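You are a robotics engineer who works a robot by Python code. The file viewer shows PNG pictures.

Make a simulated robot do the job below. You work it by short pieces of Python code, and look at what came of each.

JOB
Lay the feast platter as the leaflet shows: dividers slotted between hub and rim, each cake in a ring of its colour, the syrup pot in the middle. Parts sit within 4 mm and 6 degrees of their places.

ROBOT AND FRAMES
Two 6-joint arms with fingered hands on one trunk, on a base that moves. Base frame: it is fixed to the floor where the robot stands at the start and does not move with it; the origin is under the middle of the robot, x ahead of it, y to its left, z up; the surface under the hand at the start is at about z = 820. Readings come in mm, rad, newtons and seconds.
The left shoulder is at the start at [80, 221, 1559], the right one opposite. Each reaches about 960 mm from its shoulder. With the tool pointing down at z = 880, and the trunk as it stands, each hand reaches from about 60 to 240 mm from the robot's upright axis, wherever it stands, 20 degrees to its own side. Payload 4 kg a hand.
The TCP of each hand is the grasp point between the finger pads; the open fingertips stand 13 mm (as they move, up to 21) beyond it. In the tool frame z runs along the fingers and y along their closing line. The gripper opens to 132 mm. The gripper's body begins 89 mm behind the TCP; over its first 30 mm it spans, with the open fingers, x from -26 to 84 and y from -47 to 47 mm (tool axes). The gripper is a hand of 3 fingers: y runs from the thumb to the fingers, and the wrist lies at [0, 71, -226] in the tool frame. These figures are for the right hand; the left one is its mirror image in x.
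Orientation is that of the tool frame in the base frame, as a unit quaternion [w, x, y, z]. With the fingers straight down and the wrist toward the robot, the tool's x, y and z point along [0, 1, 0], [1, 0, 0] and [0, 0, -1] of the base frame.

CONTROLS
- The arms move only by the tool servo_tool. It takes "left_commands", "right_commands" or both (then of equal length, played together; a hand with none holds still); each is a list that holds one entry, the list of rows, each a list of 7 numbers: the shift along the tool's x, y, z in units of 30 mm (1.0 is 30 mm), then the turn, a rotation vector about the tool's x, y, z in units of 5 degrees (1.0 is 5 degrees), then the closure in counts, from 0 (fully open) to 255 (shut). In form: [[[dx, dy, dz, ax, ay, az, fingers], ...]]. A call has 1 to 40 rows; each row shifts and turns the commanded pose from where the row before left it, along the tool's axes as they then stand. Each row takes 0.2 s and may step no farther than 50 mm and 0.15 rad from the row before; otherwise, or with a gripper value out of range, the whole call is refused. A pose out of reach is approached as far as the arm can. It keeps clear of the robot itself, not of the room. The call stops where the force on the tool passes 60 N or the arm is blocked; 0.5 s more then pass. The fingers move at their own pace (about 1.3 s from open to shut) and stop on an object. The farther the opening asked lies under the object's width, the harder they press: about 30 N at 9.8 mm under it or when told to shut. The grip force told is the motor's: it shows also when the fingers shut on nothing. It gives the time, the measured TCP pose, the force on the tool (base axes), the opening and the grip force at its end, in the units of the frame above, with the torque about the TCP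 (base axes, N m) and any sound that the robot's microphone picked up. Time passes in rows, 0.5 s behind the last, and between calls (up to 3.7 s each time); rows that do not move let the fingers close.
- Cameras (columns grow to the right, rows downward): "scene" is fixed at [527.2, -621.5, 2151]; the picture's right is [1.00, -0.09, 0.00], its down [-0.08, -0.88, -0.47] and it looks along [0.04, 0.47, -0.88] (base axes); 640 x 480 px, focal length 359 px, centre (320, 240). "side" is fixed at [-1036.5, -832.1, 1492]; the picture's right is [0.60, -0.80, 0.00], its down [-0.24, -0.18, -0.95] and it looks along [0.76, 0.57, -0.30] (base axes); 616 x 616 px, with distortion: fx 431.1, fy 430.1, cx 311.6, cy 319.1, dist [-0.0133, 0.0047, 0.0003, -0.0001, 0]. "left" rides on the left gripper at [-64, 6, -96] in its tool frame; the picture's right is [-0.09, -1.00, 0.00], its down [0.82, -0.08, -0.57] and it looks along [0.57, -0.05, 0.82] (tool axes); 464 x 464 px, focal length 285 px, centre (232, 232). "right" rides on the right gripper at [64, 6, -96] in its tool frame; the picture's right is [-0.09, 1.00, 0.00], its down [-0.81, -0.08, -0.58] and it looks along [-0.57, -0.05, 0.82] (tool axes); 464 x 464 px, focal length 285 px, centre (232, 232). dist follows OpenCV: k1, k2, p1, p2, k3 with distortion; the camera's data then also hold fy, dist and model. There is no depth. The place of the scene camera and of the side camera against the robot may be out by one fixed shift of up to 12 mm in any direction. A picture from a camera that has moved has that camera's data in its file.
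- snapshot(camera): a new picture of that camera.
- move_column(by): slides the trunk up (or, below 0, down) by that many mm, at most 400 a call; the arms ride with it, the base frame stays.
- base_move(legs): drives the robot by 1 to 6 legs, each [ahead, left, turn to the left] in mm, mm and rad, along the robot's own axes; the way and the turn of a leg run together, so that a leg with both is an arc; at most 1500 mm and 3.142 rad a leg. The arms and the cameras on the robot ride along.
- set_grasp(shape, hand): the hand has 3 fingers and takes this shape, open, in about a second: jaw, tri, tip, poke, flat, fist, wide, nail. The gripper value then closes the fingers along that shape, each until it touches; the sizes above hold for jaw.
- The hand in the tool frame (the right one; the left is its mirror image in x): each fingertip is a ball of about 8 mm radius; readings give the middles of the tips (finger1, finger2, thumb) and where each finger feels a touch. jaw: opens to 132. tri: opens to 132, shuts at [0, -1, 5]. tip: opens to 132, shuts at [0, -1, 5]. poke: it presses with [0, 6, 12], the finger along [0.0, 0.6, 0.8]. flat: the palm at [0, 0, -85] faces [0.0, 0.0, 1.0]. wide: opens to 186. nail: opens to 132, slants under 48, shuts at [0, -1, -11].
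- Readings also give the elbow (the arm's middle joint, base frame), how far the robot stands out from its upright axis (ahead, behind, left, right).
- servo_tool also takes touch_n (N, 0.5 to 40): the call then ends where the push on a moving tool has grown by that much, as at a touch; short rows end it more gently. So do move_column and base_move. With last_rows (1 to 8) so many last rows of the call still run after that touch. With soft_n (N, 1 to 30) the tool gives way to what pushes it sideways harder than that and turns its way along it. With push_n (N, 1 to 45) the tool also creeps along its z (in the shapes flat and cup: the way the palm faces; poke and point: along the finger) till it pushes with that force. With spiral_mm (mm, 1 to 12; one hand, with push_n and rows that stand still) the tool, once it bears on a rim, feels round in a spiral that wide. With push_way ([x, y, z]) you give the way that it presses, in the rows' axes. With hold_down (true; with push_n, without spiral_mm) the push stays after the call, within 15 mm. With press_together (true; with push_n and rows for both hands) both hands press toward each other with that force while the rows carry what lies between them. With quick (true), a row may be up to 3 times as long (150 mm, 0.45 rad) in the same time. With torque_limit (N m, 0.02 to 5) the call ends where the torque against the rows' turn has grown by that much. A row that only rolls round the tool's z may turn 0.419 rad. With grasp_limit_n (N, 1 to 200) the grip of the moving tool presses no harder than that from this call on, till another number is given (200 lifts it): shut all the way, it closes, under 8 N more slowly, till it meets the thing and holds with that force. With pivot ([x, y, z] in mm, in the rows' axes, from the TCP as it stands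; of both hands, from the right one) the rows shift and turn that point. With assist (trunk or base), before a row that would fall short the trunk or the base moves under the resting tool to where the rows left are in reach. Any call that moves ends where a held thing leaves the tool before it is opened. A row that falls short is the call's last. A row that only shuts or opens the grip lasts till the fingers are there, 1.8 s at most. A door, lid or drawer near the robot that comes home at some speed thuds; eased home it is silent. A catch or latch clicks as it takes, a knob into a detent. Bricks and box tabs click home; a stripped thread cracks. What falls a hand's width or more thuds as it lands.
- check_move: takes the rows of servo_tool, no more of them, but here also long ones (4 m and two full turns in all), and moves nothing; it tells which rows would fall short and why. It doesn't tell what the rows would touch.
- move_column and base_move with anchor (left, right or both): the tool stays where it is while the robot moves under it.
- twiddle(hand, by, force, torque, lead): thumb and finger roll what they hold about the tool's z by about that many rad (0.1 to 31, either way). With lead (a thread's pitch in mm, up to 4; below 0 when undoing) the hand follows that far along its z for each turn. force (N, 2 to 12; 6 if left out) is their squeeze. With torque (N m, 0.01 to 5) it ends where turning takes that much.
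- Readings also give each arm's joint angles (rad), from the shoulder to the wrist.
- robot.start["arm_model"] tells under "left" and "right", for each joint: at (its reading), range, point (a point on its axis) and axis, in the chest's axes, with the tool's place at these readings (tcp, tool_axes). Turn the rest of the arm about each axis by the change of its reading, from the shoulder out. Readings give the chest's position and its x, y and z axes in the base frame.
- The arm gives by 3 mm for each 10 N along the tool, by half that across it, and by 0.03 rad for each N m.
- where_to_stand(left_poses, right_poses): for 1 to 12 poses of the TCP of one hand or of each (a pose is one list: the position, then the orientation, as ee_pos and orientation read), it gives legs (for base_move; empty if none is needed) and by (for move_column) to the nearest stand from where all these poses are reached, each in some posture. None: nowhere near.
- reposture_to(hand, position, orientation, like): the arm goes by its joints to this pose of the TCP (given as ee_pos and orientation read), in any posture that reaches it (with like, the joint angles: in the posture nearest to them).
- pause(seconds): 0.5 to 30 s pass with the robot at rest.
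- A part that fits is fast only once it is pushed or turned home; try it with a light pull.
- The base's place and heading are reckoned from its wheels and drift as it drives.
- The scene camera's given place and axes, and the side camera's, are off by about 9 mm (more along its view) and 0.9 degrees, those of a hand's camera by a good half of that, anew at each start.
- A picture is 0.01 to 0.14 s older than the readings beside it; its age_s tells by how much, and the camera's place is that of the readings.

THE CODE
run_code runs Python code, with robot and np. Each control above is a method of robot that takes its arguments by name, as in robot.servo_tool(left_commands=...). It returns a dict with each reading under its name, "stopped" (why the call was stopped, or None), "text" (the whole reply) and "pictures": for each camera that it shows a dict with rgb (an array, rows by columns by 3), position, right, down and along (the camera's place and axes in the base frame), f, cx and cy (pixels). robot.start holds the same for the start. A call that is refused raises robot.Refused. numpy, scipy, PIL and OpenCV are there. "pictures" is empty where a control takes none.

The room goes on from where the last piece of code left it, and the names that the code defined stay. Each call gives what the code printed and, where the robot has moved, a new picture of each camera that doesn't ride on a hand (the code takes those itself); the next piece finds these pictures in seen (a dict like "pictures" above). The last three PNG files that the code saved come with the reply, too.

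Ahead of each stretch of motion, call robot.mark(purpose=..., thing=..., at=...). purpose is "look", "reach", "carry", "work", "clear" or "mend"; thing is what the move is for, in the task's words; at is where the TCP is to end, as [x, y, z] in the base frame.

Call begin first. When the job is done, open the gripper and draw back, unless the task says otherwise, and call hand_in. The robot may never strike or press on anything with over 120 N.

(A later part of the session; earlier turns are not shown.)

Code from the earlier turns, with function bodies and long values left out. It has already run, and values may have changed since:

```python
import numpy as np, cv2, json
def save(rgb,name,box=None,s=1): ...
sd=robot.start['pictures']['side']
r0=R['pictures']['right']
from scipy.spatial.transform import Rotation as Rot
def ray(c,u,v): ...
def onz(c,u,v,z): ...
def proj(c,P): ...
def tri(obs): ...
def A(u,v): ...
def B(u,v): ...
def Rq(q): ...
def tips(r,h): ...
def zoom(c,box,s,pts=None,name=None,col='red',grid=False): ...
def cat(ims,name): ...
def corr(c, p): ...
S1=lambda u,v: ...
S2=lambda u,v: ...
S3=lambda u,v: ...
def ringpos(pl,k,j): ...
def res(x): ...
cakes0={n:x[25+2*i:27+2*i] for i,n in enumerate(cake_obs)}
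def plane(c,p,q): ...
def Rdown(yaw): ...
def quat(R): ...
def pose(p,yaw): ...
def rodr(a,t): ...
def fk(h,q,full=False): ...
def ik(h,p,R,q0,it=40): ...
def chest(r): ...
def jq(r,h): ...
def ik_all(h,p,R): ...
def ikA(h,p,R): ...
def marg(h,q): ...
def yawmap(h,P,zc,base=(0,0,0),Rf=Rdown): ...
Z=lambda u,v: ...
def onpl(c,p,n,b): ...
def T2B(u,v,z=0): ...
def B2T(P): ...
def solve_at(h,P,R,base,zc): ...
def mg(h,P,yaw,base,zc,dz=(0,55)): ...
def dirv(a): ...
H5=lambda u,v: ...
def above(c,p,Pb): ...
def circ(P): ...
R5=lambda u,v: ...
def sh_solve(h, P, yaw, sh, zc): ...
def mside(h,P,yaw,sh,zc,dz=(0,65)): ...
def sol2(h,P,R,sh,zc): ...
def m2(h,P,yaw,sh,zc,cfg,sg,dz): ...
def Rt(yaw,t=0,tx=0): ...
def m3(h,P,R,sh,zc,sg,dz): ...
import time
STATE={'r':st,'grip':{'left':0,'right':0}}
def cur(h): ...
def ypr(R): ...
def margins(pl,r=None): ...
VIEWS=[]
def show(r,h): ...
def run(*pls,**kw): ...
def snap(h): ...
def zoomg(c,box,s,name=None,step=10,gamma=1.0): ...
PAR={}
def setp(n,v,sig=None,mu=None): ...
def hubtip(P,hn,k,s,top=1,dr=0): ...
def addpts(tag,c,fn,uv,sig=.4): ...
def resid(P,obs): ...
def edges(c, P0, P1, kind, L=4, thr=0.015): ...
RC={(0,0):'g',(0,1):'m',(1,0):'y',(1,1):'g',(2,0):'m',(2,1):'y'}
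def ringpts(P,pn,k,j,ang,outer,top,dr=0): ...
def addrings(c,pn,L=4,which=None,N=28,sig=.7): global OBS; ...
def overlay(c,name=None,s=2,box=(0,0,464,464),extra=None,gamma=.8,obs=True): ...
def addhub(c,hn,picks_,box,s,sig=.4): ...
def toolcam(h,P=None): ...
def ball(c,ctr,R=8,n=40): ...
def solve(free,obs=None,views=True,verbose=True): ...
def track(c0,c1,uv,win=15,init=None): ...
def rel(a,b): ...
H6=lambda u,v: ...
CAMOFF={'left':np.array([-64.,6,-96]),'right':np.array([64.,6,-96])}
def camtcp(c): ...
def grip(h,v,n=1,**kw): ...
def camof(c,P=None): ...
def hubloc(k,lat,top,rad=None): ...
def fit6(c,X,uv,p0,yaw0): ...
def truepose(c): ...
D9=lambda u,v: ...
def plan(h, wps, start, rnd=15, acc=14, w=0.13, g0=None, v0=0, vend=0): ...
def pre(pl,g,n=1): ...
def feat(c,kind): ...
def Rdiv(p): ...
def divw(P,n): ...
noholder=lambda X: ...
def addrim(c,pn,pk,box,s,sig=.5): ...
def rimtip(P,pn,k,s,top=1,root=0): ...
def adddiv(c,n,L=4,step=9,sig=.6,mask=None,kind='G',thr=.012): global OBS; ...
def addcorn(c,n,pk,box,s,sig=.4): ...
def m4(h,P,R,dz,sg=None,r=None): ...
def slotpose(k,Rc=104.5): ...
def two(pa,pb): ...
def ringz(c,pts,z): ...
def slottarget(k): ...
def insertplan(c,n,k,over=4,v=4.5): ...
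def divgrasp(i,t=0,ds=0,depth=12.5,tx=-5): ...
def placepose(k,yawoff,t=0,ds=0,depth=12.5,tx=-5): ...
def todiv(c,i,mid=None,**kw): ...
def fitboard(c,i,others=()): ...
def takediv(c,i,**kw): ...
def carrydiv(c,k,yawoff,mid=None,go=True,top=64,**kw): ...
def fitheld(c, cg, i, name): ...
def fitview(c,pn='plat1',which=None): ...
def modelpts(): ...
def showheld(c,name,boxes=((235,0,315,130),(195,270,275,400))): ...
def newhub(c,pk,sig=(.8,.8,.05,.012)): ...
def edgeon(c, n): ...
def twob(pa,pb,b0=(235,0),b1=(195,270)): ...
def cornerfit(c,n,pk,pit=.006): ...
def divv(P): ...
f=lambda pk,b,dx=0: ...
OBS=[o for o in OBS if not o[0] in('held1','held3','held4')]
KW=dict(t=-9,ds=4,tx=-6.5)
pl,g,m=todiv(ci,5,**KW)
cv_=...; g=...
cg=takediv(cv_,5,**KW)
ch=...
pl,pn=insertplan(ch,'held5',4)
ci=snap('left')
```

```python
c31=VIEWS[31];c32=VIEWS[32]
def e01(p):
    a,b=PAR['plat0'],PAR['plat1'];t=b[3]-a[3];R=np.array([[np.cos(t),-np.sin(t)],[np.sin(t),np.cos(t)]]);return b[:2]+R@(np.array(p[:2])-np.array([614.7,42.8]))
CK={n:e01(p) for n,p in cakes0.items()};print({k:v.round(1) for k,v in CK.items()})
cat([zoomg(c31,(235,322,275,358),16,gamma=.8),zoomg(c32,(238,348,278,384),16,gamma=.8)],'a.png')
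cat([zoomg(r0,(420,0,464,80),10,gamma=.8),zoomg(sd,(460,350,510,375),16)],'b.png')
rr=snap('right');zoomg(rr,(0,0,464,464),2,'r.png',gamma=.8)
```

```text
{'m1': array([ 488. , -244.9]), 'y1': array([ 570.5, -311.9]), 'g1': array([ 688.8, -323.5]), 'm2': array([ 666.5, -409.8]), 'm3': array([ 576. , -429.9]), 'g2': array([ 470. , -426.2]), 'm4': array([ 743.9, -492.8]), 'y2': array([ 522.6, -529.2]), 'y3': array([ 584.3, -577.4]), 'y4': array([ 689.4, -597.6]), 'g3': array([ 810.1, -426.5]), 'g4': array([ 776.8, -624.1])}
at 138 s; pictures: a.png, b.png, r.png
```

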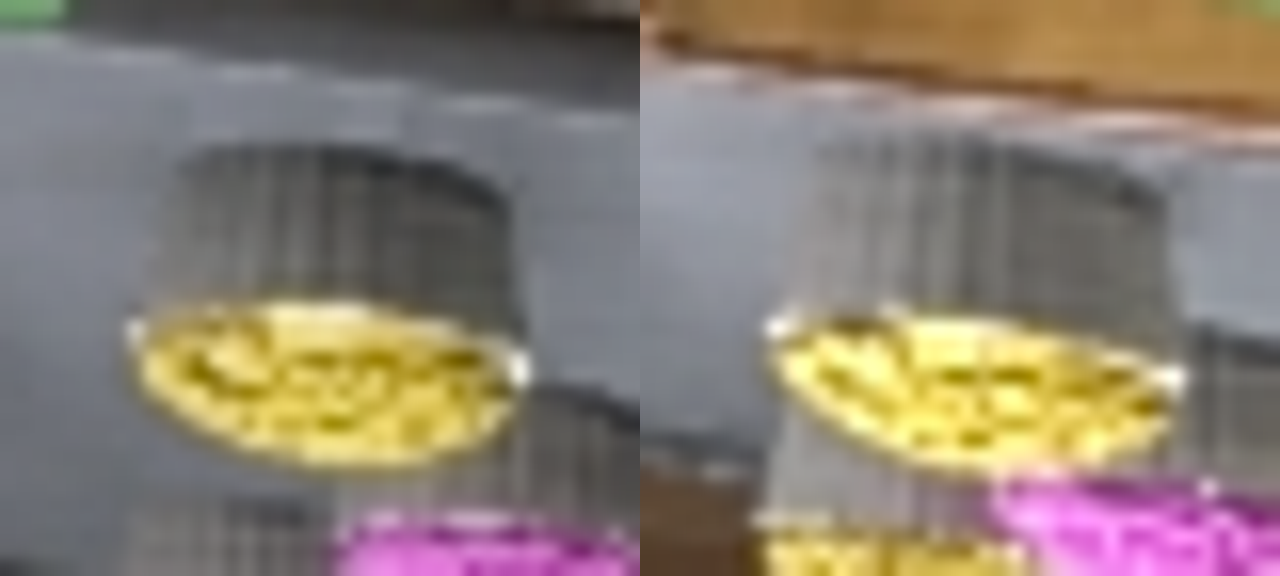

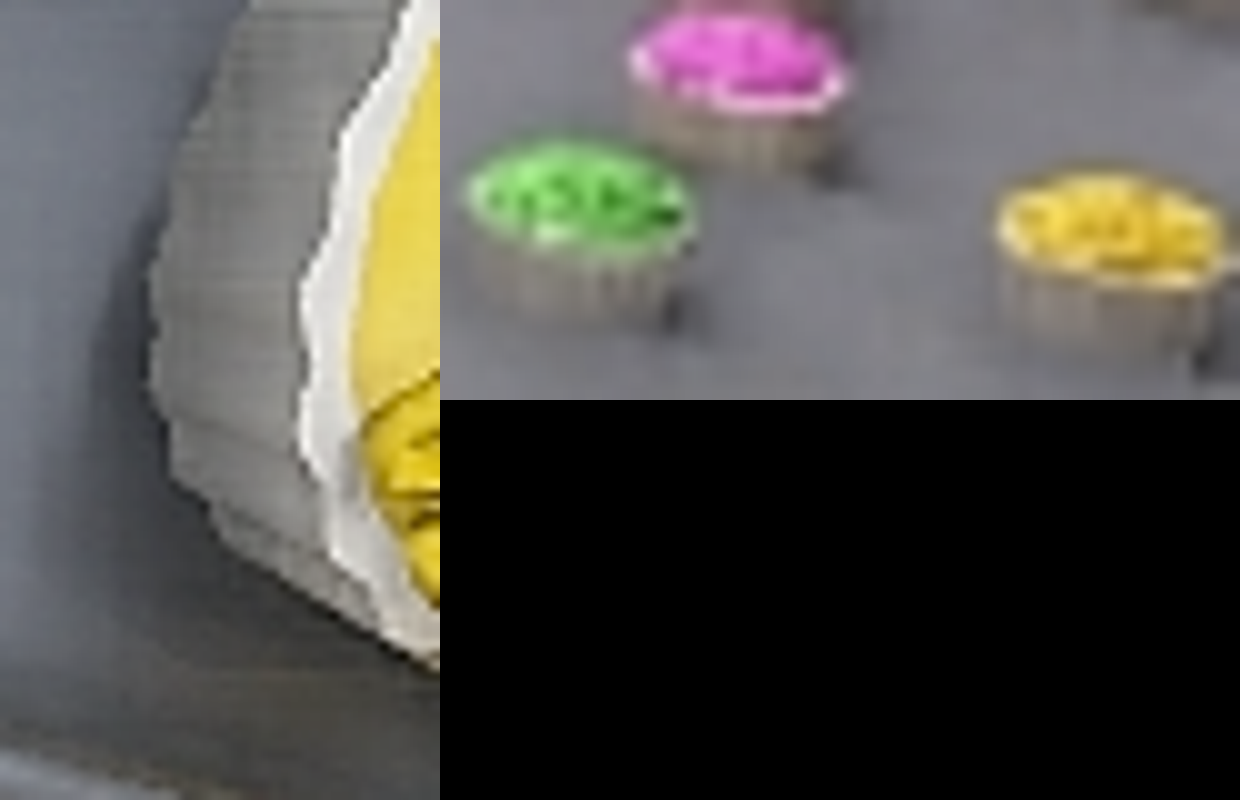

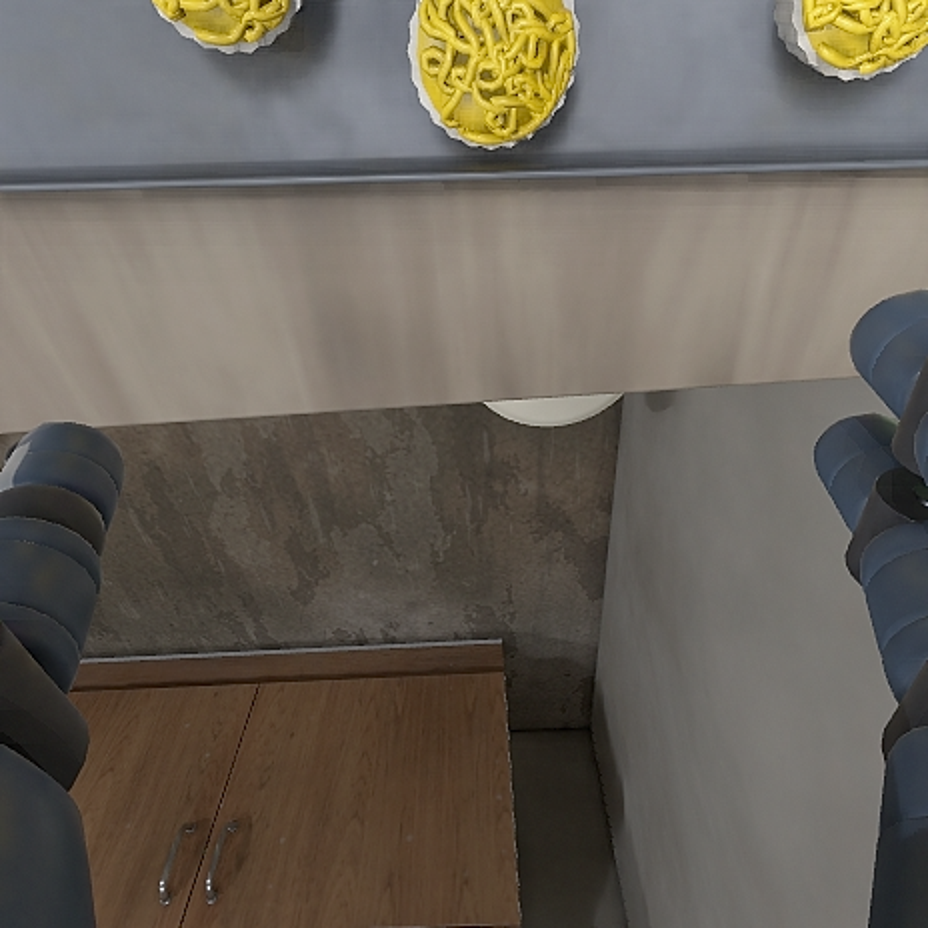

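```python
y1=CK['y1']
for c,b,dx,pk in ((c31,(235,322),0,dict(rimL=(125,328),rimR=(533,370),botL=(178,168),botR=(513,205),botN=(345,145),rimN=(335,303),top=(325,468))),(c32,(238,348),640,dict(rimL=(765,325),rimR=(1188,382),botL=(818,148),botR=(1170,195),botN=(995,140),rimN=(980,312),top=(968,472)))):
    cc=camof(c);n=np.r_[y1-cc['position'][:2],0];n/=np.linalg.norm(n);o={}
    for k,(u,v) in pk.items():
        off={'botN':-20.5,'rimN':-24.5}.get(k,0)
        o[k]=onpl(cc,(b[0]+(u-dx)/16,b[1]+v/16),n,n@np.r_[y1,0]+off)
    print({k:v.round(1) for k,v in o.items()});print('top dia',np.linalg.norm(o['rimL']-o['rimR']),'bottom dia',np.linalg.norm(o['botL']-o['botR']))
cc=camof(rr);print('from right cam',circ([onz(cc,u/2,v/2,849) for u,v in [(408,45),(412,85),(440,130),(490,150),(545,128),(570,85),(579,35)]]))
```

```text
{'rimL': array([ 545.7, -307.4,  849.1]), 'rimR': array([ 594.8, -316.2,  848.8]), 'botL': array([ 550.4, -308.2,  829.3]), 'botR': array([ 591.5, -315.6,  829.6]), 'botN': array([ 574.3, -291.7,  829.6]), 'rimN': array([ 575.1, -287.8,  848.9]), 'top': array([ 570.9, -311.9,  862.6])}
top dia 49.909381695623004 bottom dia 41.76263015106767
{'rimL': array([ 547. , -307.5,  847.3]), 'rimR': array([ 595.5, -316.5,  846.9]), 'botL': array([ 551. , -308.2,  827.3]), 'botR': array([ 592.2, -315.9,  827.1]), 'botN': array([ 575.3, -291.9,  827.1]), 'rimN': array([ 575.8, -287.9,  846. ]), 'top': array([ 571.5, -312. ,  859.6])}
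top dia 49.417226454191166 bottom dia 41.9322629032742
from right cam (array([ 587.65, -573.14]), np.float64(26.01568265418334))
at 138 s; pictures: none, as the robot has not moved
```

```python
ZF=PAR['hubP'][2];pc=PAR['plat1']
def ringc(k,j,pn='plat1'):
    p=PAR[pn];a=np.degrees(p[3])+60*k;return np.r_[p[:2],ZF]+PAR['ringdim'][j]*dirv(a),a
def m5(h,P,R,sh,zc):
    qs,_,_=sol2(h,P,R,sh,zc)
    return (-1 if not qs else min(marg(h,qs[0]),qs[0][2]-.35))
def ringm(h,k,sh,zc,tx=7):
    c,a=ringc(k,0)
    return max((min(m5(h,c+[0,0,22+dz],Rt(a+o,0,t_),sh,zc) for dz,t_ in ((0,tx),(25,tx),(50,0))),o) for o in (-10,0,10))
for us in (270,330,390):
    for vs in range(-260,380,40):
        print(us,vs,[f'{m:5.2f}' for m,o in [ringm('right',k,(us,vs),1584) for k in range(6)]],'  left',[f'{m:5.2f}' for m,o in [ringm('left',k,(us,vs+442),1584) for k in range(6)]])
print({k:B2T(v).round() for k,v in CK.items()})
```

```text
270 -260 ['-1.00', '-1.00', '-1.00', ' 0.41', ' 0.29', ' 0.21']   left ['-0.05', ' 0.11', ' 0.62', ' 0.44', ' 0.72', ' 0.15']
270 -220 ['-1.00', '-1.00', '-1.00', ' 0.62', ' 0.37', ' 0.40']   left ['-0.05', ' 0.15', ' 0.72', ' 0.43', ' 0.62', ' 0.11']
270 -180 ['-1.00', '-1.00', '-1.00', ' 0.65', ' 0.47', ' 0.53']   left ['-0.03', ' 0.20', ' 0.79', ' 0.62', ' 0.54', ' 0.08']
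270 -140 ['-1.00', '-1.00', '-1.00', ' 0.69', ' 0.58', ' 0.63']   left ['-0.01', ' 0.26', ' 0.80', ' 0.68', ' 0.47', ' 0.06']
270 -100 ['-1.00', '-1.00', ' 0.13', ' 0.74', ' 0.70', ' 0.59']   left ['-1.00', ' 0.32', ' 0.79', ' 0.75', ' 0.42', ' 0.06']
270 -60 ['-1.00', '-1.00', ' 0.36', ' 0.80', ' 0.83', ' 0.52']   left ['-1.00', ' 0.38', ' 0.83', ' 0.82', ' 0.39', '-1.00']
270 -20 ['-1.00', '-1.00', ' 0.37', ' 0.84', ' 0.84', ' 0.46']   left ['-1.00', ' 0.45', ' 0.84', ' 0.84', ' 0.37', '-1.00']
270 20 ['-1.00', '-1.00', ' 0.39', ' 0.83', ' 0.82', ' 0.39']   left ['-1.00', ' 0.52', ' 0.84', ' 0.80', ' 0.36', '-1.00']
270 60 ['-1.00', ' 0.06', ' 0.42', ' 0.75', ' 0.79', ' 0.32']   left ['-1.00', ' 0.58', ' 0.71', ' 0.74', ' 0.15', '-1.00']
270 100 ['-0.00', ' 0.06', ' 0.47', ' 0.68', ' 0.80', ' 0.26']   left ['-1.00', ' 0.62', ' 0.59', ' 0.69', '-1.00', '-1.00']
270 140 ['-0.03', ' 0.08', ' 0.54', ' 0.62', ' 0.79', ' 0.20']   left ['-1.00', ' 0.52', ' 0.48', ' 0.65', '-1.00', '-1.00']
270 180 ['-0.05', ' 0.11', ' 0.62', ' 0.45', ' 0.72', ' 0.15']   left ['-1.00', ' 0.39', ' 0.39', ' 0.62', '-1.00', '-1.00']
270 220 ['-0.05', ' 0.15', ' 0.72', ' 0.42', ' 0.63', ' 0.11']   left ['-1.00', ' 0.18', ' 0.31', ' 0.42', '-1.00', '-1.00']
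270 260 ['-0.03', ' 0.20', ' 0.79', ' 0.62', ' 0.54', ' 0.08']   left ['-1.00', '-1.00', ' 0.24', '-0.02', '-1.00', '-1.00']
270 300 ['-0.01', ' 0.26', ' 0.80', ' 0.68', ' 0.48', ' 0.07']   left ['-1.00', '-1.00', ' 0.19', '-1.00', '-1.00', '-1.00']
270 340 ['-1.00', ' 0.32', ' 0.79', ' 0.75', ' 0.43', ' 0.06']   left ['-1.00', '-1.00', ' 0.24', '-1.00', '-1.00', '-1.00']
330 -260 ['-1.00', '-1.00', '-1.00', ' 0.46', ' 0.21', ' 0.54']   left ['-0.11', ' 0.05', ' 0.52', ' 0.45', ' 0.63', ' 0.10']
330 -220 ['-1.00', '-1.00', '-1.00', ' 0.48', ' 0.19', ' 0.67']   left ['-0.11', ' 0.10', ' 0.63', ' 0.45', ' 0.52', ' 0.05']
330 -180 ['-1.00', '-1.00', '-1.00', ' 0.50', ' 0.29', ' 0.74']   left ['-0.09', ' 0.16', ' 0.65', ' 0.51', ' 0.43', ' 0.02']
330 -140 ['-1.00', '-1.00', '-1.00', ' 0.52', ' 0.41', ' 0.68']   left ['-0.06', ' 0.22', ' 0.65', ' 0.58', ' 0.37', '-0.01']
330 -100 ['-1.00', '-1.00', ' 0.28', ' 0.55', ' 0.56', ' 0.61']   left ['-0.02', ' 0.30', ' 0.67', ' 0.66', ' 0.32', '-0.02']
330 -60 [' 0.11', '-1.00', ' 0.27', ' 0.59', ' 0.72', ' 0.55']   left [' 0.02', ' 0.38', ' 0.68', ' 0.68', ' 0.29', '-0.01']
330 -20 [' 0.07', '-1.00', ' 0.27', ' 0.65', ' 0.70', ' 0.47']   left [' 0.07', ' 0.46', ' 0.70', ' 0.65', ' 0.28', '-1.00']
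330 20 [' 0.02', '-0.01', ' 0.29', ' 0.68', ' 0.68', ' 0.39']   left [' 0.10', ' 0.54', ' 0.74', ' 0.60', ' 0.27', '-1.00']
330 60 ['-0.02', '-0.02', ' 0.32', ' 0.66', ' 0.67', ' 0.30']   left ['-1.00', ' 0.61', ' 0.57', ' 0.55', ' 0.28', '-1.00']
330 100 ['-0.06', '-0.00', ' 0.37', ' 0.58', ' 0.65', ' 0.23']   left ['-1.00', ' 0.67', ' 0.43', ' 0.52', '-1.00', '-1.00']
330 140 ['-0.08', ' 0.02', ' 0.43', ' 0.51', ' 0.64', ' 0.16']   left ['-1.00', ' 0.73', ' 0.31', ' 0.50', '-1.00', '-1.00']
330 180 ['-0.10', ' 0.05', ' 0.52', ' 0.46', ' 0.64', ' 0.10']   left ['-1.00', ' 0.66', ' 0.21', ' 0.48', '-1.00', '-1.00']
330 220 ['-0.11', ' 0.10', ' 0.63', ' 0.45', ' 0.52', ' 0.05']   left ['-1.00', ' 0.53', ' 0.19', ' 0.46', '-1.00', '-1.00']
330 260 ['-0.09', ' 0.15', ' 0.65', ' 0.51', ' 0.44', ' 0.02']   left ['-1.00', ' 0.35', ' 0.26', ' 0.19', '-1.00', '-1.00']
330 300 ['-0.06', ' 0.22', ' 0.65', ' 0.57', ' 0.37', '-0.00']   left ['-1.00', '-0.01', ' 0.32', '-1.00', '-1.00', '-1.00']
330 340 ['-0.02', ' 0.30', ' 0.67', ' 0.65', ' 0.32', '-0.02']   left ['-1.00', '-1.00', ' 0.39', '-1.00', '-1.00', '-1.00']
390 -260 ['-1.00', '-1.00', '-1.00', ' 0.33', ' 0.41', ' 0.74']   left ['-0.13', '-0.00', ' 0.38', ' 0.33', ' 0.48', ' 0.05']
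390 -220 ['-1.00', '-1.00', '-1.00', ' 0.33', ' 0.37', ' 0.85']   left ['-0.13', ' 0.05', ' 0.49', ' 0.34', ' 0.38', '-0.00']
390 -180 ['-1.00', '-1.00', '-1.00', ' 0.34', ' 0.30', ' 0.79']   left ['-0.11', ' 0.12', ' 0.52', ' 0.41', ' 0.30', '-0.04']
390 -140 [' 0.16', '-1.00', ' 0.11', ' 0.34', ' 0.22', ' 0.74']   left ['-0.08', ' 0.21', ' 0.53', ' 0.44', ' 0.25', '-0.06']
390 -100 [' 0.17', '-1.00', ' 0.19', ' 0.35', ' 0.32', ' 0.67']   left ['-0.04', ' 0.30', ' 0.52', ' 0.42', ' 0.21', '-0.07']
390 -60 [' 0.11', '-0.03', ' 0.18', ' 0.36', ' 0.53', ' 0.60']   left [' 0.01', ' 0.40', ' 0.54', ' 0.39', ' 0.19', '-0.08']
390 -20 [' 0.06', '-0.06', ' 0.18', ' 0.37', ' 0.57', ' 0.50']   left [' 0.05', ' 0.50', ' 0.57', ' 0.37', ' 0.18', '-0.06']
390 20 [' 0.01', '-0.07', ' 0.18', ' 0.39', ' 0.53', ' 0.40']   left [' 0.11', ' 0.59', ' 0.54', ' 0.36', ' 0.18', '-0.03']
390 60 ['-0.04', '-0.07', ' 0.21', ' 0.42', ' 0.52', ' 0.30']   left [' 0.16', ' 0.67', ' 0.34', ' 0.35', ' 0.19', '-1.00']
390 100 ['-0.08', '-0.06', ' 0.25', ' 0.44', ' 0.53', ' 0.21']   left [' 0.14', ' 0.73', ' 0.20', ' 0.34', ' 0.12', '-1.00']
390 140 ['-0.11', '-0.04', ' 0.30', ' 0.41', ' 0.52', ' 0.13']   left ['-1.00', ' 0.79', ' 0.28', ' 0.34', '-1.00', '-1.00']
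390 180 ['-0.13', '-0.00', ' 0.38', ' 0.34', ' 0.49', ' 0.06']   left ['-1.00', ' 0.84', ' 0.34', ' 0.33', '-1.00', '-1.00']
390 220 ['-0.13', ' 0.05', ' 0.48', ' 0.33', ' 0.38', ' 0.00']   left ['-1.00', ' 0.73', ' 0.39', ' 0.33', '-1.00', '-1.00']
390 260 ['-0.11', ' 0.12', ' 0.52', ' 0.41', ' 0.30', '-0.04']   left ['-1.00', ' 0.60', ' 0.44', ' 0.25', '-1.00', '-1.00']
390 300 ['-0.08', ' 0.20', ' 0.53', ' 0.44', ' 0.25', '-0.06']   left ['-1.00', ' 0.41', ' 0.49', '-1.00', '-1.00', '-1.00']
390 340 ['-0.04', ' 0.30', ' 0.52', ' 0.42', ' 0.21', '-0.07']   left ['-1.00', ' 0.08', ' 0.50', '-1.00', '-1.00', '-1.00']
{'m1': array([ 535., -110.]), 'y1': array([ 632., -154.]), 'g1': array([ 749., -134.]), 'm2': array([ 750., -223.]), 'm3': array([ 668., -266.]), 'g2': array([ 564., -290.]), 'm4': array([ 846., -284.]), 'y2': array([ 642., -376.]), 'y3': array([ 714., -407.]), 'y4': array([ 821., -399.]), 'g3': array([ 893., -202.]), 'g4': array([ 912., -402.])}
at 138 s; pictures: none, as the robot has not moved
```

```python
def mb(h,P,R,b):
    q,D=solve_at(h,P,R,b[:3],b[3]);return -1 if q is None else min(marg(h,q),q[2]-.35)
def basepose(u,v,hd,zc): p=T2B(u,v);return (p[0],p[1],np.radians(hd),zc)
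RY={(y,t):Rt(y,0,t) for y in range(-180,180,15) for t in (0,7)}
def pickm(h,n,b,t=7): return max(min(mb(h,np.r_[CK[n],850+dz],RY[y,t],b) for dz in (0,50)) for y in range(-180,180,30))
def innerm(h,k,b):
    c,a=ringc(k,0);return max(min(mb(h,c+[0,0,22+dz],Rt(a+o,0,t_),b) for dz,t_ in ((0,7),(28,7),(52,0))) for o in (-10,0,10))
def outerm(h,k,b):
    c,a=ringc(k,1);return max(min(mb(h,c+[0,0,20+dz],Rt(a+o),b) for dz in (0,55)) for o in (85,115,-85,-115))
out=[];t0=time.time()
for hd in (-15,-25,-5):
  for u in (270,290,310):
    for v in (60,85,110,135):
      for zc in (1584,1555):
        b=basepose(u,v,hd,zc)
        inn=[innerm('left' if k==1 else 'right',k,b) for k in range(6)]
        if min(inn)<0.02: continue
        pk=[pickm('left','y1',b)]+[pickm('right',n,b,t) for n,t in (('m1',7),('g4',7),('g3',0),('y4',0))]
        ou=[outerm('right',k,b) for k in range(6)]
        out.append((round(float(min(inn+pk+ou)),2),hd,u,v,zc,np.round(inn,2),np.round(pk,2),np.round(ou,2)))
out.sort(key=lambda o:-o[0])
for o in out[:14]:print(*o)
print(time.time()-t0)
```

```text
0.18 -5 290 85 1584 [0.19 0.24 0.18 0.47 0.26 0.72] [0.38 0.46 0.2  0.6  0.55] [0.74 0.35 0.58 0.72 0.44 0.82]
0.15 -5 310 85 1584 [0.19 0.24 0.15 0.41 0.39 0.75] [0.46 0.44 0.35 0.7  0.64] [0.8  0.44 0.54 0.65 0.49 0.81]
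0.14 -15 290 85 1555 [0.14 0.14 0.16 0.41 0.25 0.64] [0.58 0.53 0.26 0.58 0.58] [0.71 0.32 0.48 0.66 0.4  0.7 ]
0.14 -5 270 60 1555 [0.15 0.14 0.14 0.53 0.18 0.67] [0.56 0.51 0.39 0.67 0.68] [0.75 0.32 0.62 0.74 0.37 0.77]
0.14 -5 310 110 1584 [0.16 0.29 0.14 0.41 0.33 0.71] [0.3  0.45 0.25 0.69 0.58] [0.86 0.56 0.53 0.67 0.45 0.77]
0.13 -15 310 85 1555 [0.14 0.14 0.13 0.35 0.18 0.66] [0.64 0.49 0.38 0.68 0.67] [0.78 0.39 0.44 0.59 0.36 0.76]
0.12 -5 290 60 1555 [0.15 0.13 0.12 0.47 0.28 0.69] [0.57 0.43 0.48 0.76 0.76] [0.82 0.42 0.57 0.68 0.41 0.78]
0.11 -5 270 85 1555 [0.11 0.18 0.13 0.53 0.23 0.63] [0.5  0.46 0.32 0.66 0.62] [0.82 0.49 0.62 0.76 0.38 0.71]
0.11 -5 310 60 1584 [0.23 0.19 0.11 0.42 0.43 0.79] [0.51 0.43 0.43 0.7  0.69] [0.74 0.27 0.55 0.63 0.52 0.85]
0.1 -15 290 110 1555 [0.1  0.2  0.15 0.42 0.34 0.6 ] [0.46 0.48 0.1  0.57 0.51] [0.78 0.49 0.49 0.69 0.43 0.64]
0.1 -15 310 110 1555 [0.1  0.2  0.12 0.35 0.25 0.62] [0.53 0.45 0.3  0.67 0.61] [0.81 0.54 0.45 0.62 0.38 0.7 ]
0.1 -5 290 85 1555 [0.11 0.18 0.1  0.47 0.23 0.66] [0.47 0.43 0.43 0.75 0.71] [0.83 0.55 0.58 0.71 0.37 0.74]
0.09 -15 310 60 1555 [0.18 0.09 0.16 0.35 0.23 0.7 ] [0.73 0.51 0.45 0.68 0.73] [0.71 0.2  0.43 0.57 0.4  0.81]
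0.09 -15 310 85 1584 [0.16 0.21 0.15 0.35 0.2  0.73] [0.49 0.52 0.12 0.52 0.5 ] [0.63 0.09 0.44 0.59 0.42 0.81]
6.572753190994263
at 138 s; pictures: none, as the robot has not moved
```

```python
HUBNOW=PAR['hubP'].copy();PAR['hubP']=PAR['hubP0'].copy()
ob=[o for o in OBS if o[0] in('rings','rim') or (o[0]=='hub' and o[1]['id']<=15)]
t0=time.time();solve(['left','hub0','hub1','hub2','hub3','hubP','hubdim','plat0','plat1','ringdim','rimdim'],ob);print(time.time()-t0)
ZF=PAR['hubP'][2];print('ZF',ZF,toolcam('left')['position'])
cc=camof(rr);print('wall',B2T(onz(cc,598/2,700/2,0)),B2T(onz(cc,622/2,420/2,0)))
NB=basepose(295,85,-5,1584);rb=STATE['r']['robot x, y, heading'];print(NB,rb)
def rz(t): return Rot.from_euler('z',t).as_matrix()
def back(P):  # where a point that is to end at P after the drive is now
    return np.r_[rb[:2],0]+rz(rb[2]-NB[2])@(np.array(P)-np.r_[NB[:2],0])
for k in range(6):
    c,a=ringc(k,1);print('outer',k,RC[k,1],[(int((a+o+180)%360-180),round(float(min(mb('right',c+[0,0,20+dz],Rt(a+o),NB) for dz in (0,55))),2)) for o in (85,100,115,-85,-100,-115)])
for k in range(6):
    c,a=ringc(k,0);h='left' if k==1 else 'right';print('inner',k,RC[k,0],[(int((a+o+180)%360-180),[round(float(mb(h,c+[0,0,22+dz],Rt(a+o,0,6),NB)),2) for dz in (0,28,52)]) for o in (-8,0,8)])
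for n in CK: print(n,' '.join(f"{y}:{min(mb('right',np.r_[CK[n],850+dz],Rt(y,0,3),NB) for dz in (0,50)):.2f}" for y in range(-180,180,30)))
```

```text
left [-0.0058, -0.0083, 0.0077, -5.8789, -4.4787, 4.1309] +- [0.0005, 0.001, 0.0012, 0.3905, 0.3187, 0.4564]
hub0 [651.0422, 363.6231, 828.8314, 0.2157] +- [0.502, 0.5056, 0.2217, 0.0021]
hub1 [653.4396, 362.1623, 828.8856, 0.2084] +- [0.4637, 0.5118, 0.0787, 0.002]
hub2 [680.4321, 382.097, 828.9221, 0.1136] +- [0.7034, 0.7093, 0.2072, 0.0023]
hub3 [673.8409, 406.5711, 828.95, 0.0638] +- [0.5475, 0.5513, 0.2024, 0.0019]
hubP [614.279, 42.2131, 830.7385, 0.262] +- [0.3976, 0.3816, 0.3073, 0.003]
hubdim [47.565, 5.1703, 39.2453, 36.5] +- [0.1052, 0.03, 0.2301, 2.0]
plat0 [614.6722, 43.6971, 832.4184, -0.2612] +- [0.6784, 0.6473, 0.3847, 0.0018]
plat1 [614.7328, 42.4862, 832.4534, -0.2685] +- [0.335, 0.3462, 0.3359, 0.0014]
ringdim [82.0452, 140.976, 23.3504, 27.5131, 3.6611] +- [0.1341, 0.2261, 0.0418, 0.0479, 0.0671]
rimdim [160.0313, 5.3212, 21.2896, 169.0, -1.7574] +- [0.2707, 0.0654, 0.2513, 10.0, 0.2014]
[('hub', 2, 26, 0.27), ('hub', 0, 28, 0.22), ('rings', 0, 88, 0.4), ('rings', 2, 70, 0.33), ('hub', 3, 22, 0.29), ('rings', 3, 72, 0.28), ('hub', 4, 12, 0.15), ('hub', 6, 22, 0.72), ('hub', 7, 24, 0.16), ('rings', 9, 224, 0.34), ('rings', 11, 164, 0.39), ('rim', 9, 8, 0.11), ('rim', 13, 12, 0.65), ('rim', 0, 16, 0.36), ('hub', 13, 18, 0.3), ('rings', 13, 274, 0.44), ('rim', 15, 10, 0.18), ('hub', 15, 16, 0.26), ('rings', 15, 334, 0.33), ('rings', 14, 116, 0.55), ('rings', 19, 194, 0.21), ('rings', 23, 337, 0.32), ('rings', 27, 122, 0.38), ('rings', 31, 203, 0.42), ('rim', 31, 4, 0.24), ('rings', 35, 288, 0.33)]
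12.416587352752686
ZF 830.7384696773593 [-65.39  11.04 -90.24]
wall [  980.76 -2104.78] [  987.72 -1060.15]
(np.float64(306.9477375889894), np.float64(5.752076929327188), np.float64(-0.08726646259971647), 1584) [280.0, 91.7, -0.261]
outer 0 m [(69, 0.1), (84, 0.19), (99, 0.29), (-100, 0.76), (-115, 0.76), (-130, 0.41)]
outer 1 g [(129, -1.0), (144, 0.17), (159, 0.35), (-40, -1.0), (-55, 0.22), (-70, 0.38)]
outer 2 y [(-170, 0.56), (-155, 0.59), (-140, 0.49), (19, -0.0), (4, 0.21), (-10, 0.33)]
outer 3 m [(-110, -0.13), (-95, 0.34), (-80, 0.7), (79, -0.12), (64, -0.13), (49, -0.1)]
outer 4 g [(-50, 0.45), (-35, 0.3), (-20, 0.16), (139, 0.38), (124, 0.23), (109, 0.11)]
outer 5 y [(9, -0.12), (24, -0.14), (39, -0.12), (-160, 0.01), (-175, 0.48), (169, 0.83)]
inner 0 g [(-23, [0.3, 0.2, 0.13]), (-15, [0.27, 0.16, 0.08]), (-7, [0.24, 0.12, 0.03])]
inner 1 y [(36, [0.17, 0.1, 0.04]), (44, [0.23, 0.16, 0.1]), (52, [0.3, 0.23, 0.18])]
inner 2 m [(96, [0.22, 0.12, 0.03]), (104, [0.27, 0.15, 0.07]), (112, [0.3, 0.19, 0.11])]
inner 3 g [(156, [0.46, 0.46, 0.43]), (164, [0.46, 0.46, 0.46]), (172, [0.46, 0.46, 0.46])]
inner 4 y [(-143, [0.47, 0.4, 0.36]), (-135, [0.02, 0.0, -0.01]), (-127, [0.19, 0.15, 0.12])]
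inner 5 m [(-83, [0.79, 0.73, 0.68]), (-75, [0.68, 0.63, 0.58]), (-67, [0.59, 0.53, 0.48])]
m1 -180:0.33 -150:0.41 -120:0.44 -90:0.19 -60:0.01 -30:-0.09 0:-0.11 30:-0.03 60:0.13 90:0.36 120:0.45 150:0.35
y1 -180:0.59 -150:0.67 -120:0.40 -90:0.11 -60:-0.08 -30:-0.17 0:-0.13 30:0.02 60:0.27 90:0.61 120:0.62 150:0.18
g1 -180:0.46 -150:0.90 -120:0.52 -90:0.21 -60:-0.01 -30:-0.13 0:-0.12 30:0.02 60:0.25 90:0.58 120:0.92 150:0.31
m2 -180:0.82 -150:0.72 -120:0.37 -90:0.10 -60:-0.07 -30:-0.12 0:-0.05 30:0.13 60:0.41 90:0.77 120:0.74 150:-0.07
m3 -180:0.82 -150:0.54 -120:0.21 -90:-0.02 -60:-0.15 -30:-0.15 0:-0.02 30:0.21 60:0.53 90:0.82 120:0.44 150:0.42
g2 -180:0.49 -150:0.31 -120:0.05 -90:-0.12 -60:-0.17 -30:-0.10 0:0.09 30:0.36 60:0.70 90:0.61 120:0.00 150:0.59
m4 -180:0.75 -150:0.59 -120:0.31 -90:-1.00 -60:-1.00 -30:-1.00 0:-1.00 30:-0.03 60:0.43 90:0.66 120:0.61 150:0.05
y2 -180:0.62 -150:0.36 -120:0.09 -90:-0.08 -60:-0.13 -30:-0.06 0:0.13 30:0.42 60:0.78 90:0.72 120:-0.03 150:0.70
y3 -180:0.75 -150:0.45 -120:0.19 -90:0.03 -60:-0.03 -30:0.02 0:0.17 30:0.42 60:0.76 90:0.79 120:-0.08 150:0.71
y4 -180:0.54 -150:0.25 -120:-1.00 -90:-1.00 -60:-1.00 -30:-1.00 0:-1.00 30:-1.00 60:0.35 90:0.59 120:0.22 150:0.47
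g3 -180:0.62 -150:0.54 -120:0.23 -90:-1.00 -60:-1.00 -30:-1.00 0:-1.00 30:-1.00 60:0.01 90:0.45 120:0.65 150:0.04
g4 -180:-1.00 -150:-1.00 -120:-1.00 -90:-1.00 -60:-1.00 -30:-1.00 0:-1.00 30:-1.00 60:-1.00 90:-1.00 120:0.14 150:0.15
at 138 s; pictures: none, as the robot has not moved
```

```python
for y in (52,65,80,95): print('left y1',y,[round(float(mb('left',np.r_[CK['y1'],z],Rt(y,0,6),NB)),2) for z in (848,905)])
for y in (80,95,105): print('right y4',y,[round(float(mb('right',np.r_[CK['y4'],z],Rt(y,0,6),NB)),2) for z in (848,905)])
dy=np.degrees(NB[2]-rb[2])
hl=back(np.r_[CK['y1'],900]);hr=back(np.r_[CK['y4'],900]);print(hl,hr,dy)
p0,R0=truepose(ci)
pL_=pre(plan('left',[(p0+[0,0,44],None,200,13),(hl+[20,50,10],(65-dy,0,6),131,42),(hl,None,None,25)],(p0,R0)),200);margins(pL_)
STATE['yaw_right']=-15
pR_=plan('right',[(hr+[0,0,25],(95-dy,0,6),131,42),(hr,None,None,25)],truepose(rr));margins(pR_)
n=max(len(pL_['rows']),len(pR_['rows']));pad=lambda p:p['rows']+[[0,0,0,0,0,0,p['grip']]]*(n-len(p['rows']))
print(robot.check_move(left_commands=[pad(pL_)],right_commands=[pad(pR_)])['text'])
print(np.array([p for p,R in pL_['poses']]).T.round(0),[rw[6] for rw in pL_['rows']])
```

```text
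left y1 52 [-1.0, 0.48]
left y1 65 [0.14, 0.59]
left y1 80 [0.31, 0.68]
left y1 95 [0.39, 0.33]
right y4 80 [0.52, 0.82]
right y4 95 [0.62, 0.89]
right y4 105 [0.66, 0.7]
[ 484.7  -266.69  900.  ] [ 552.41 -568.68  900.  ] 9.954198452914486
rows 18 margins [0.3, 0.27, 0.23, 0.2, 0.19, 0.23, 0.29, 0.36, 0.44, 0.52, 0.61, 0.7, 0.8, 0.9, 0.88, 0.79, 0.68, 0.63] max joint step 0.14
rows 17 margins [0.16, 0.23, 0.27, 0.29, 0.33, 0.38, 0.43, 0.5, 0.56, 0.64, 0.71, 0.8, 0.88, 0.97, 0.9, 0.9, 0.93] max joint step 0.11
every row is in reach
left fingertips at the last pose, as now bent (base frame): [[499.0, -267.0, 897.0], [478.0, -254.0, 896.0], [480.0, -273.0, 900.0]]
right fingertips at the last pose, as now bent (base frame): [[544.0, -491.0, 888.0], [568.0, -493.0, 888.0], [544.0, -640.0, 904.0]]
[[ 588.  588.  588.  588.  585.  579.  571.  563.  555.  546.  538.  530.  521.  513.  506.  496.  488.  485.]
 [ -64.  -64.  -64.  -64.  -69.  -79.  -94. -109. -125. -140. -155. -171. -186. -201. -215. -238. -258. -267.]
 [ 860.  870.  883.  896.  904.  905.  905.  906.  907.  907.  908.  908.  909.  909.  910.  906.  902.  900.]] [200.0, 200.0, 200.0, 200.0, 131.0, 131.0, 131.0, 131.0, 131.0, 131.0, 131.0, 131.0, 131.0, 131.0, 131.0, 131.0, 131.0, 131.0]
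at 138 s; pictures: scene, side
```

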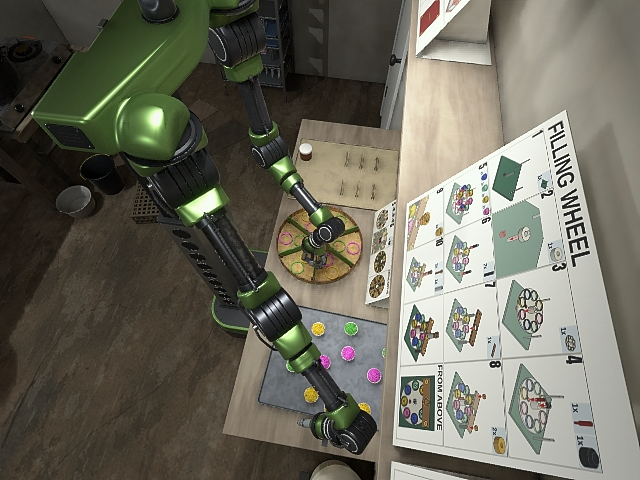

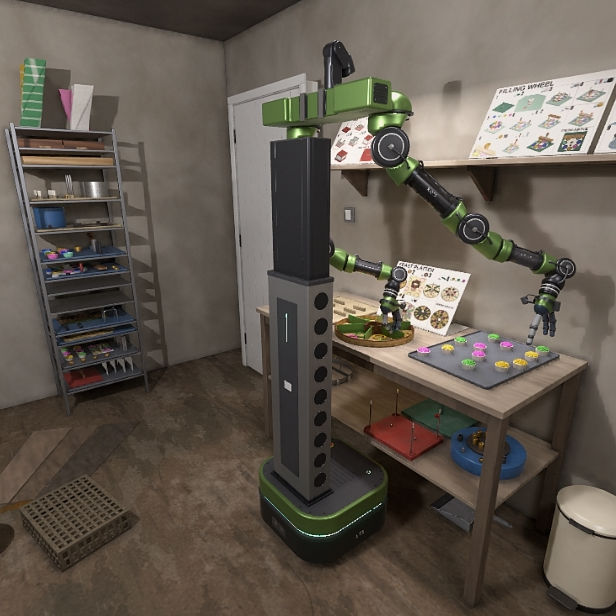

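```python
pL_=pre(plan('left',[(p0+[0,0,46],None,200,13),(hl+[20,50,10],(80-dy,0,6),131,42),(hl,None,None,25)],(p0,R0)),200);m=margins(pL_)
robot.mark(purpose='reach',thing='yellow cake',at=[*CK['y1'].tolist(),900])
r=run(pL_,pR_)
if not r['stopped']:
    sl=snap('left');sr=snap('right')
    rb=r['robot x, y, heading'];th=NB[2]-rb[2];d=rz(-rb[2]-th/2)@np.r_[np.array(NB[:2])-rb[:2],0]/np.sinc(th/2/np.pi);print(d,th)
    r=robot.base_move(legs=[[float(d[0]),float(d[1]),float(th)]]);STATE['r']=r;show(r,'left');show(r,'right');print(r['robot x, y, heading'])
    cl=snap('left');cr=snap('right');zoomg(cl,(0,0,464,464),2.4,'l.png',gamma=.8);zoomg(cr,(0,0,464,464),2.4,'r.png',gamma=.8)
```

```text
rows 20 margins [0.3, 0.27, 0.23, 0.19, 0.18, 0.22, 0.28, 0.35, 0.43, 0.51, 0.59, 0.69, 0.78, 0.88, 0.91, 0.88, 0.82, 0.78, 0.76, 0.71] max joint step 0.14
t 143.2 stopped: None | pos [ 485.1 -265.9  902.4] ypr [70.18 -0.22  5.9 ] F [0.3, -0.1, 0.3] open 63.5 grip 0.0 chest z 1582.2 {}
t 143.2 stopped: None | pos [ 549.1 -566.5  900.7] ypr [85.07 -0.14  5.84] F [-0.3, 0.5, -0.7] open 63.5 grip 0.1 chest z 1582.2 {}
[ 41.48 -80.08   0.  ] 0.17373353740028352
t 145.2 stopped: None | pos [ 569.6 -312.2  901.5] ypr [80.02 -0.29  5.96] F [0.0, 0.0, 0.1] open 63.5 grip 0.1 chest z 1583.6 {}
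t 145.2 stopped: None | pos [ 683.7 -597.4  900.5] ypr [94.71 -0.09  6.08] F [-0.5, -0.6, 0.4] open 63.5 grip 0.0 chest z 1583.6 {}
[310.5, 2.6, -0.089]
at 145 s; pictures: scene, side, l.png, r.png
```

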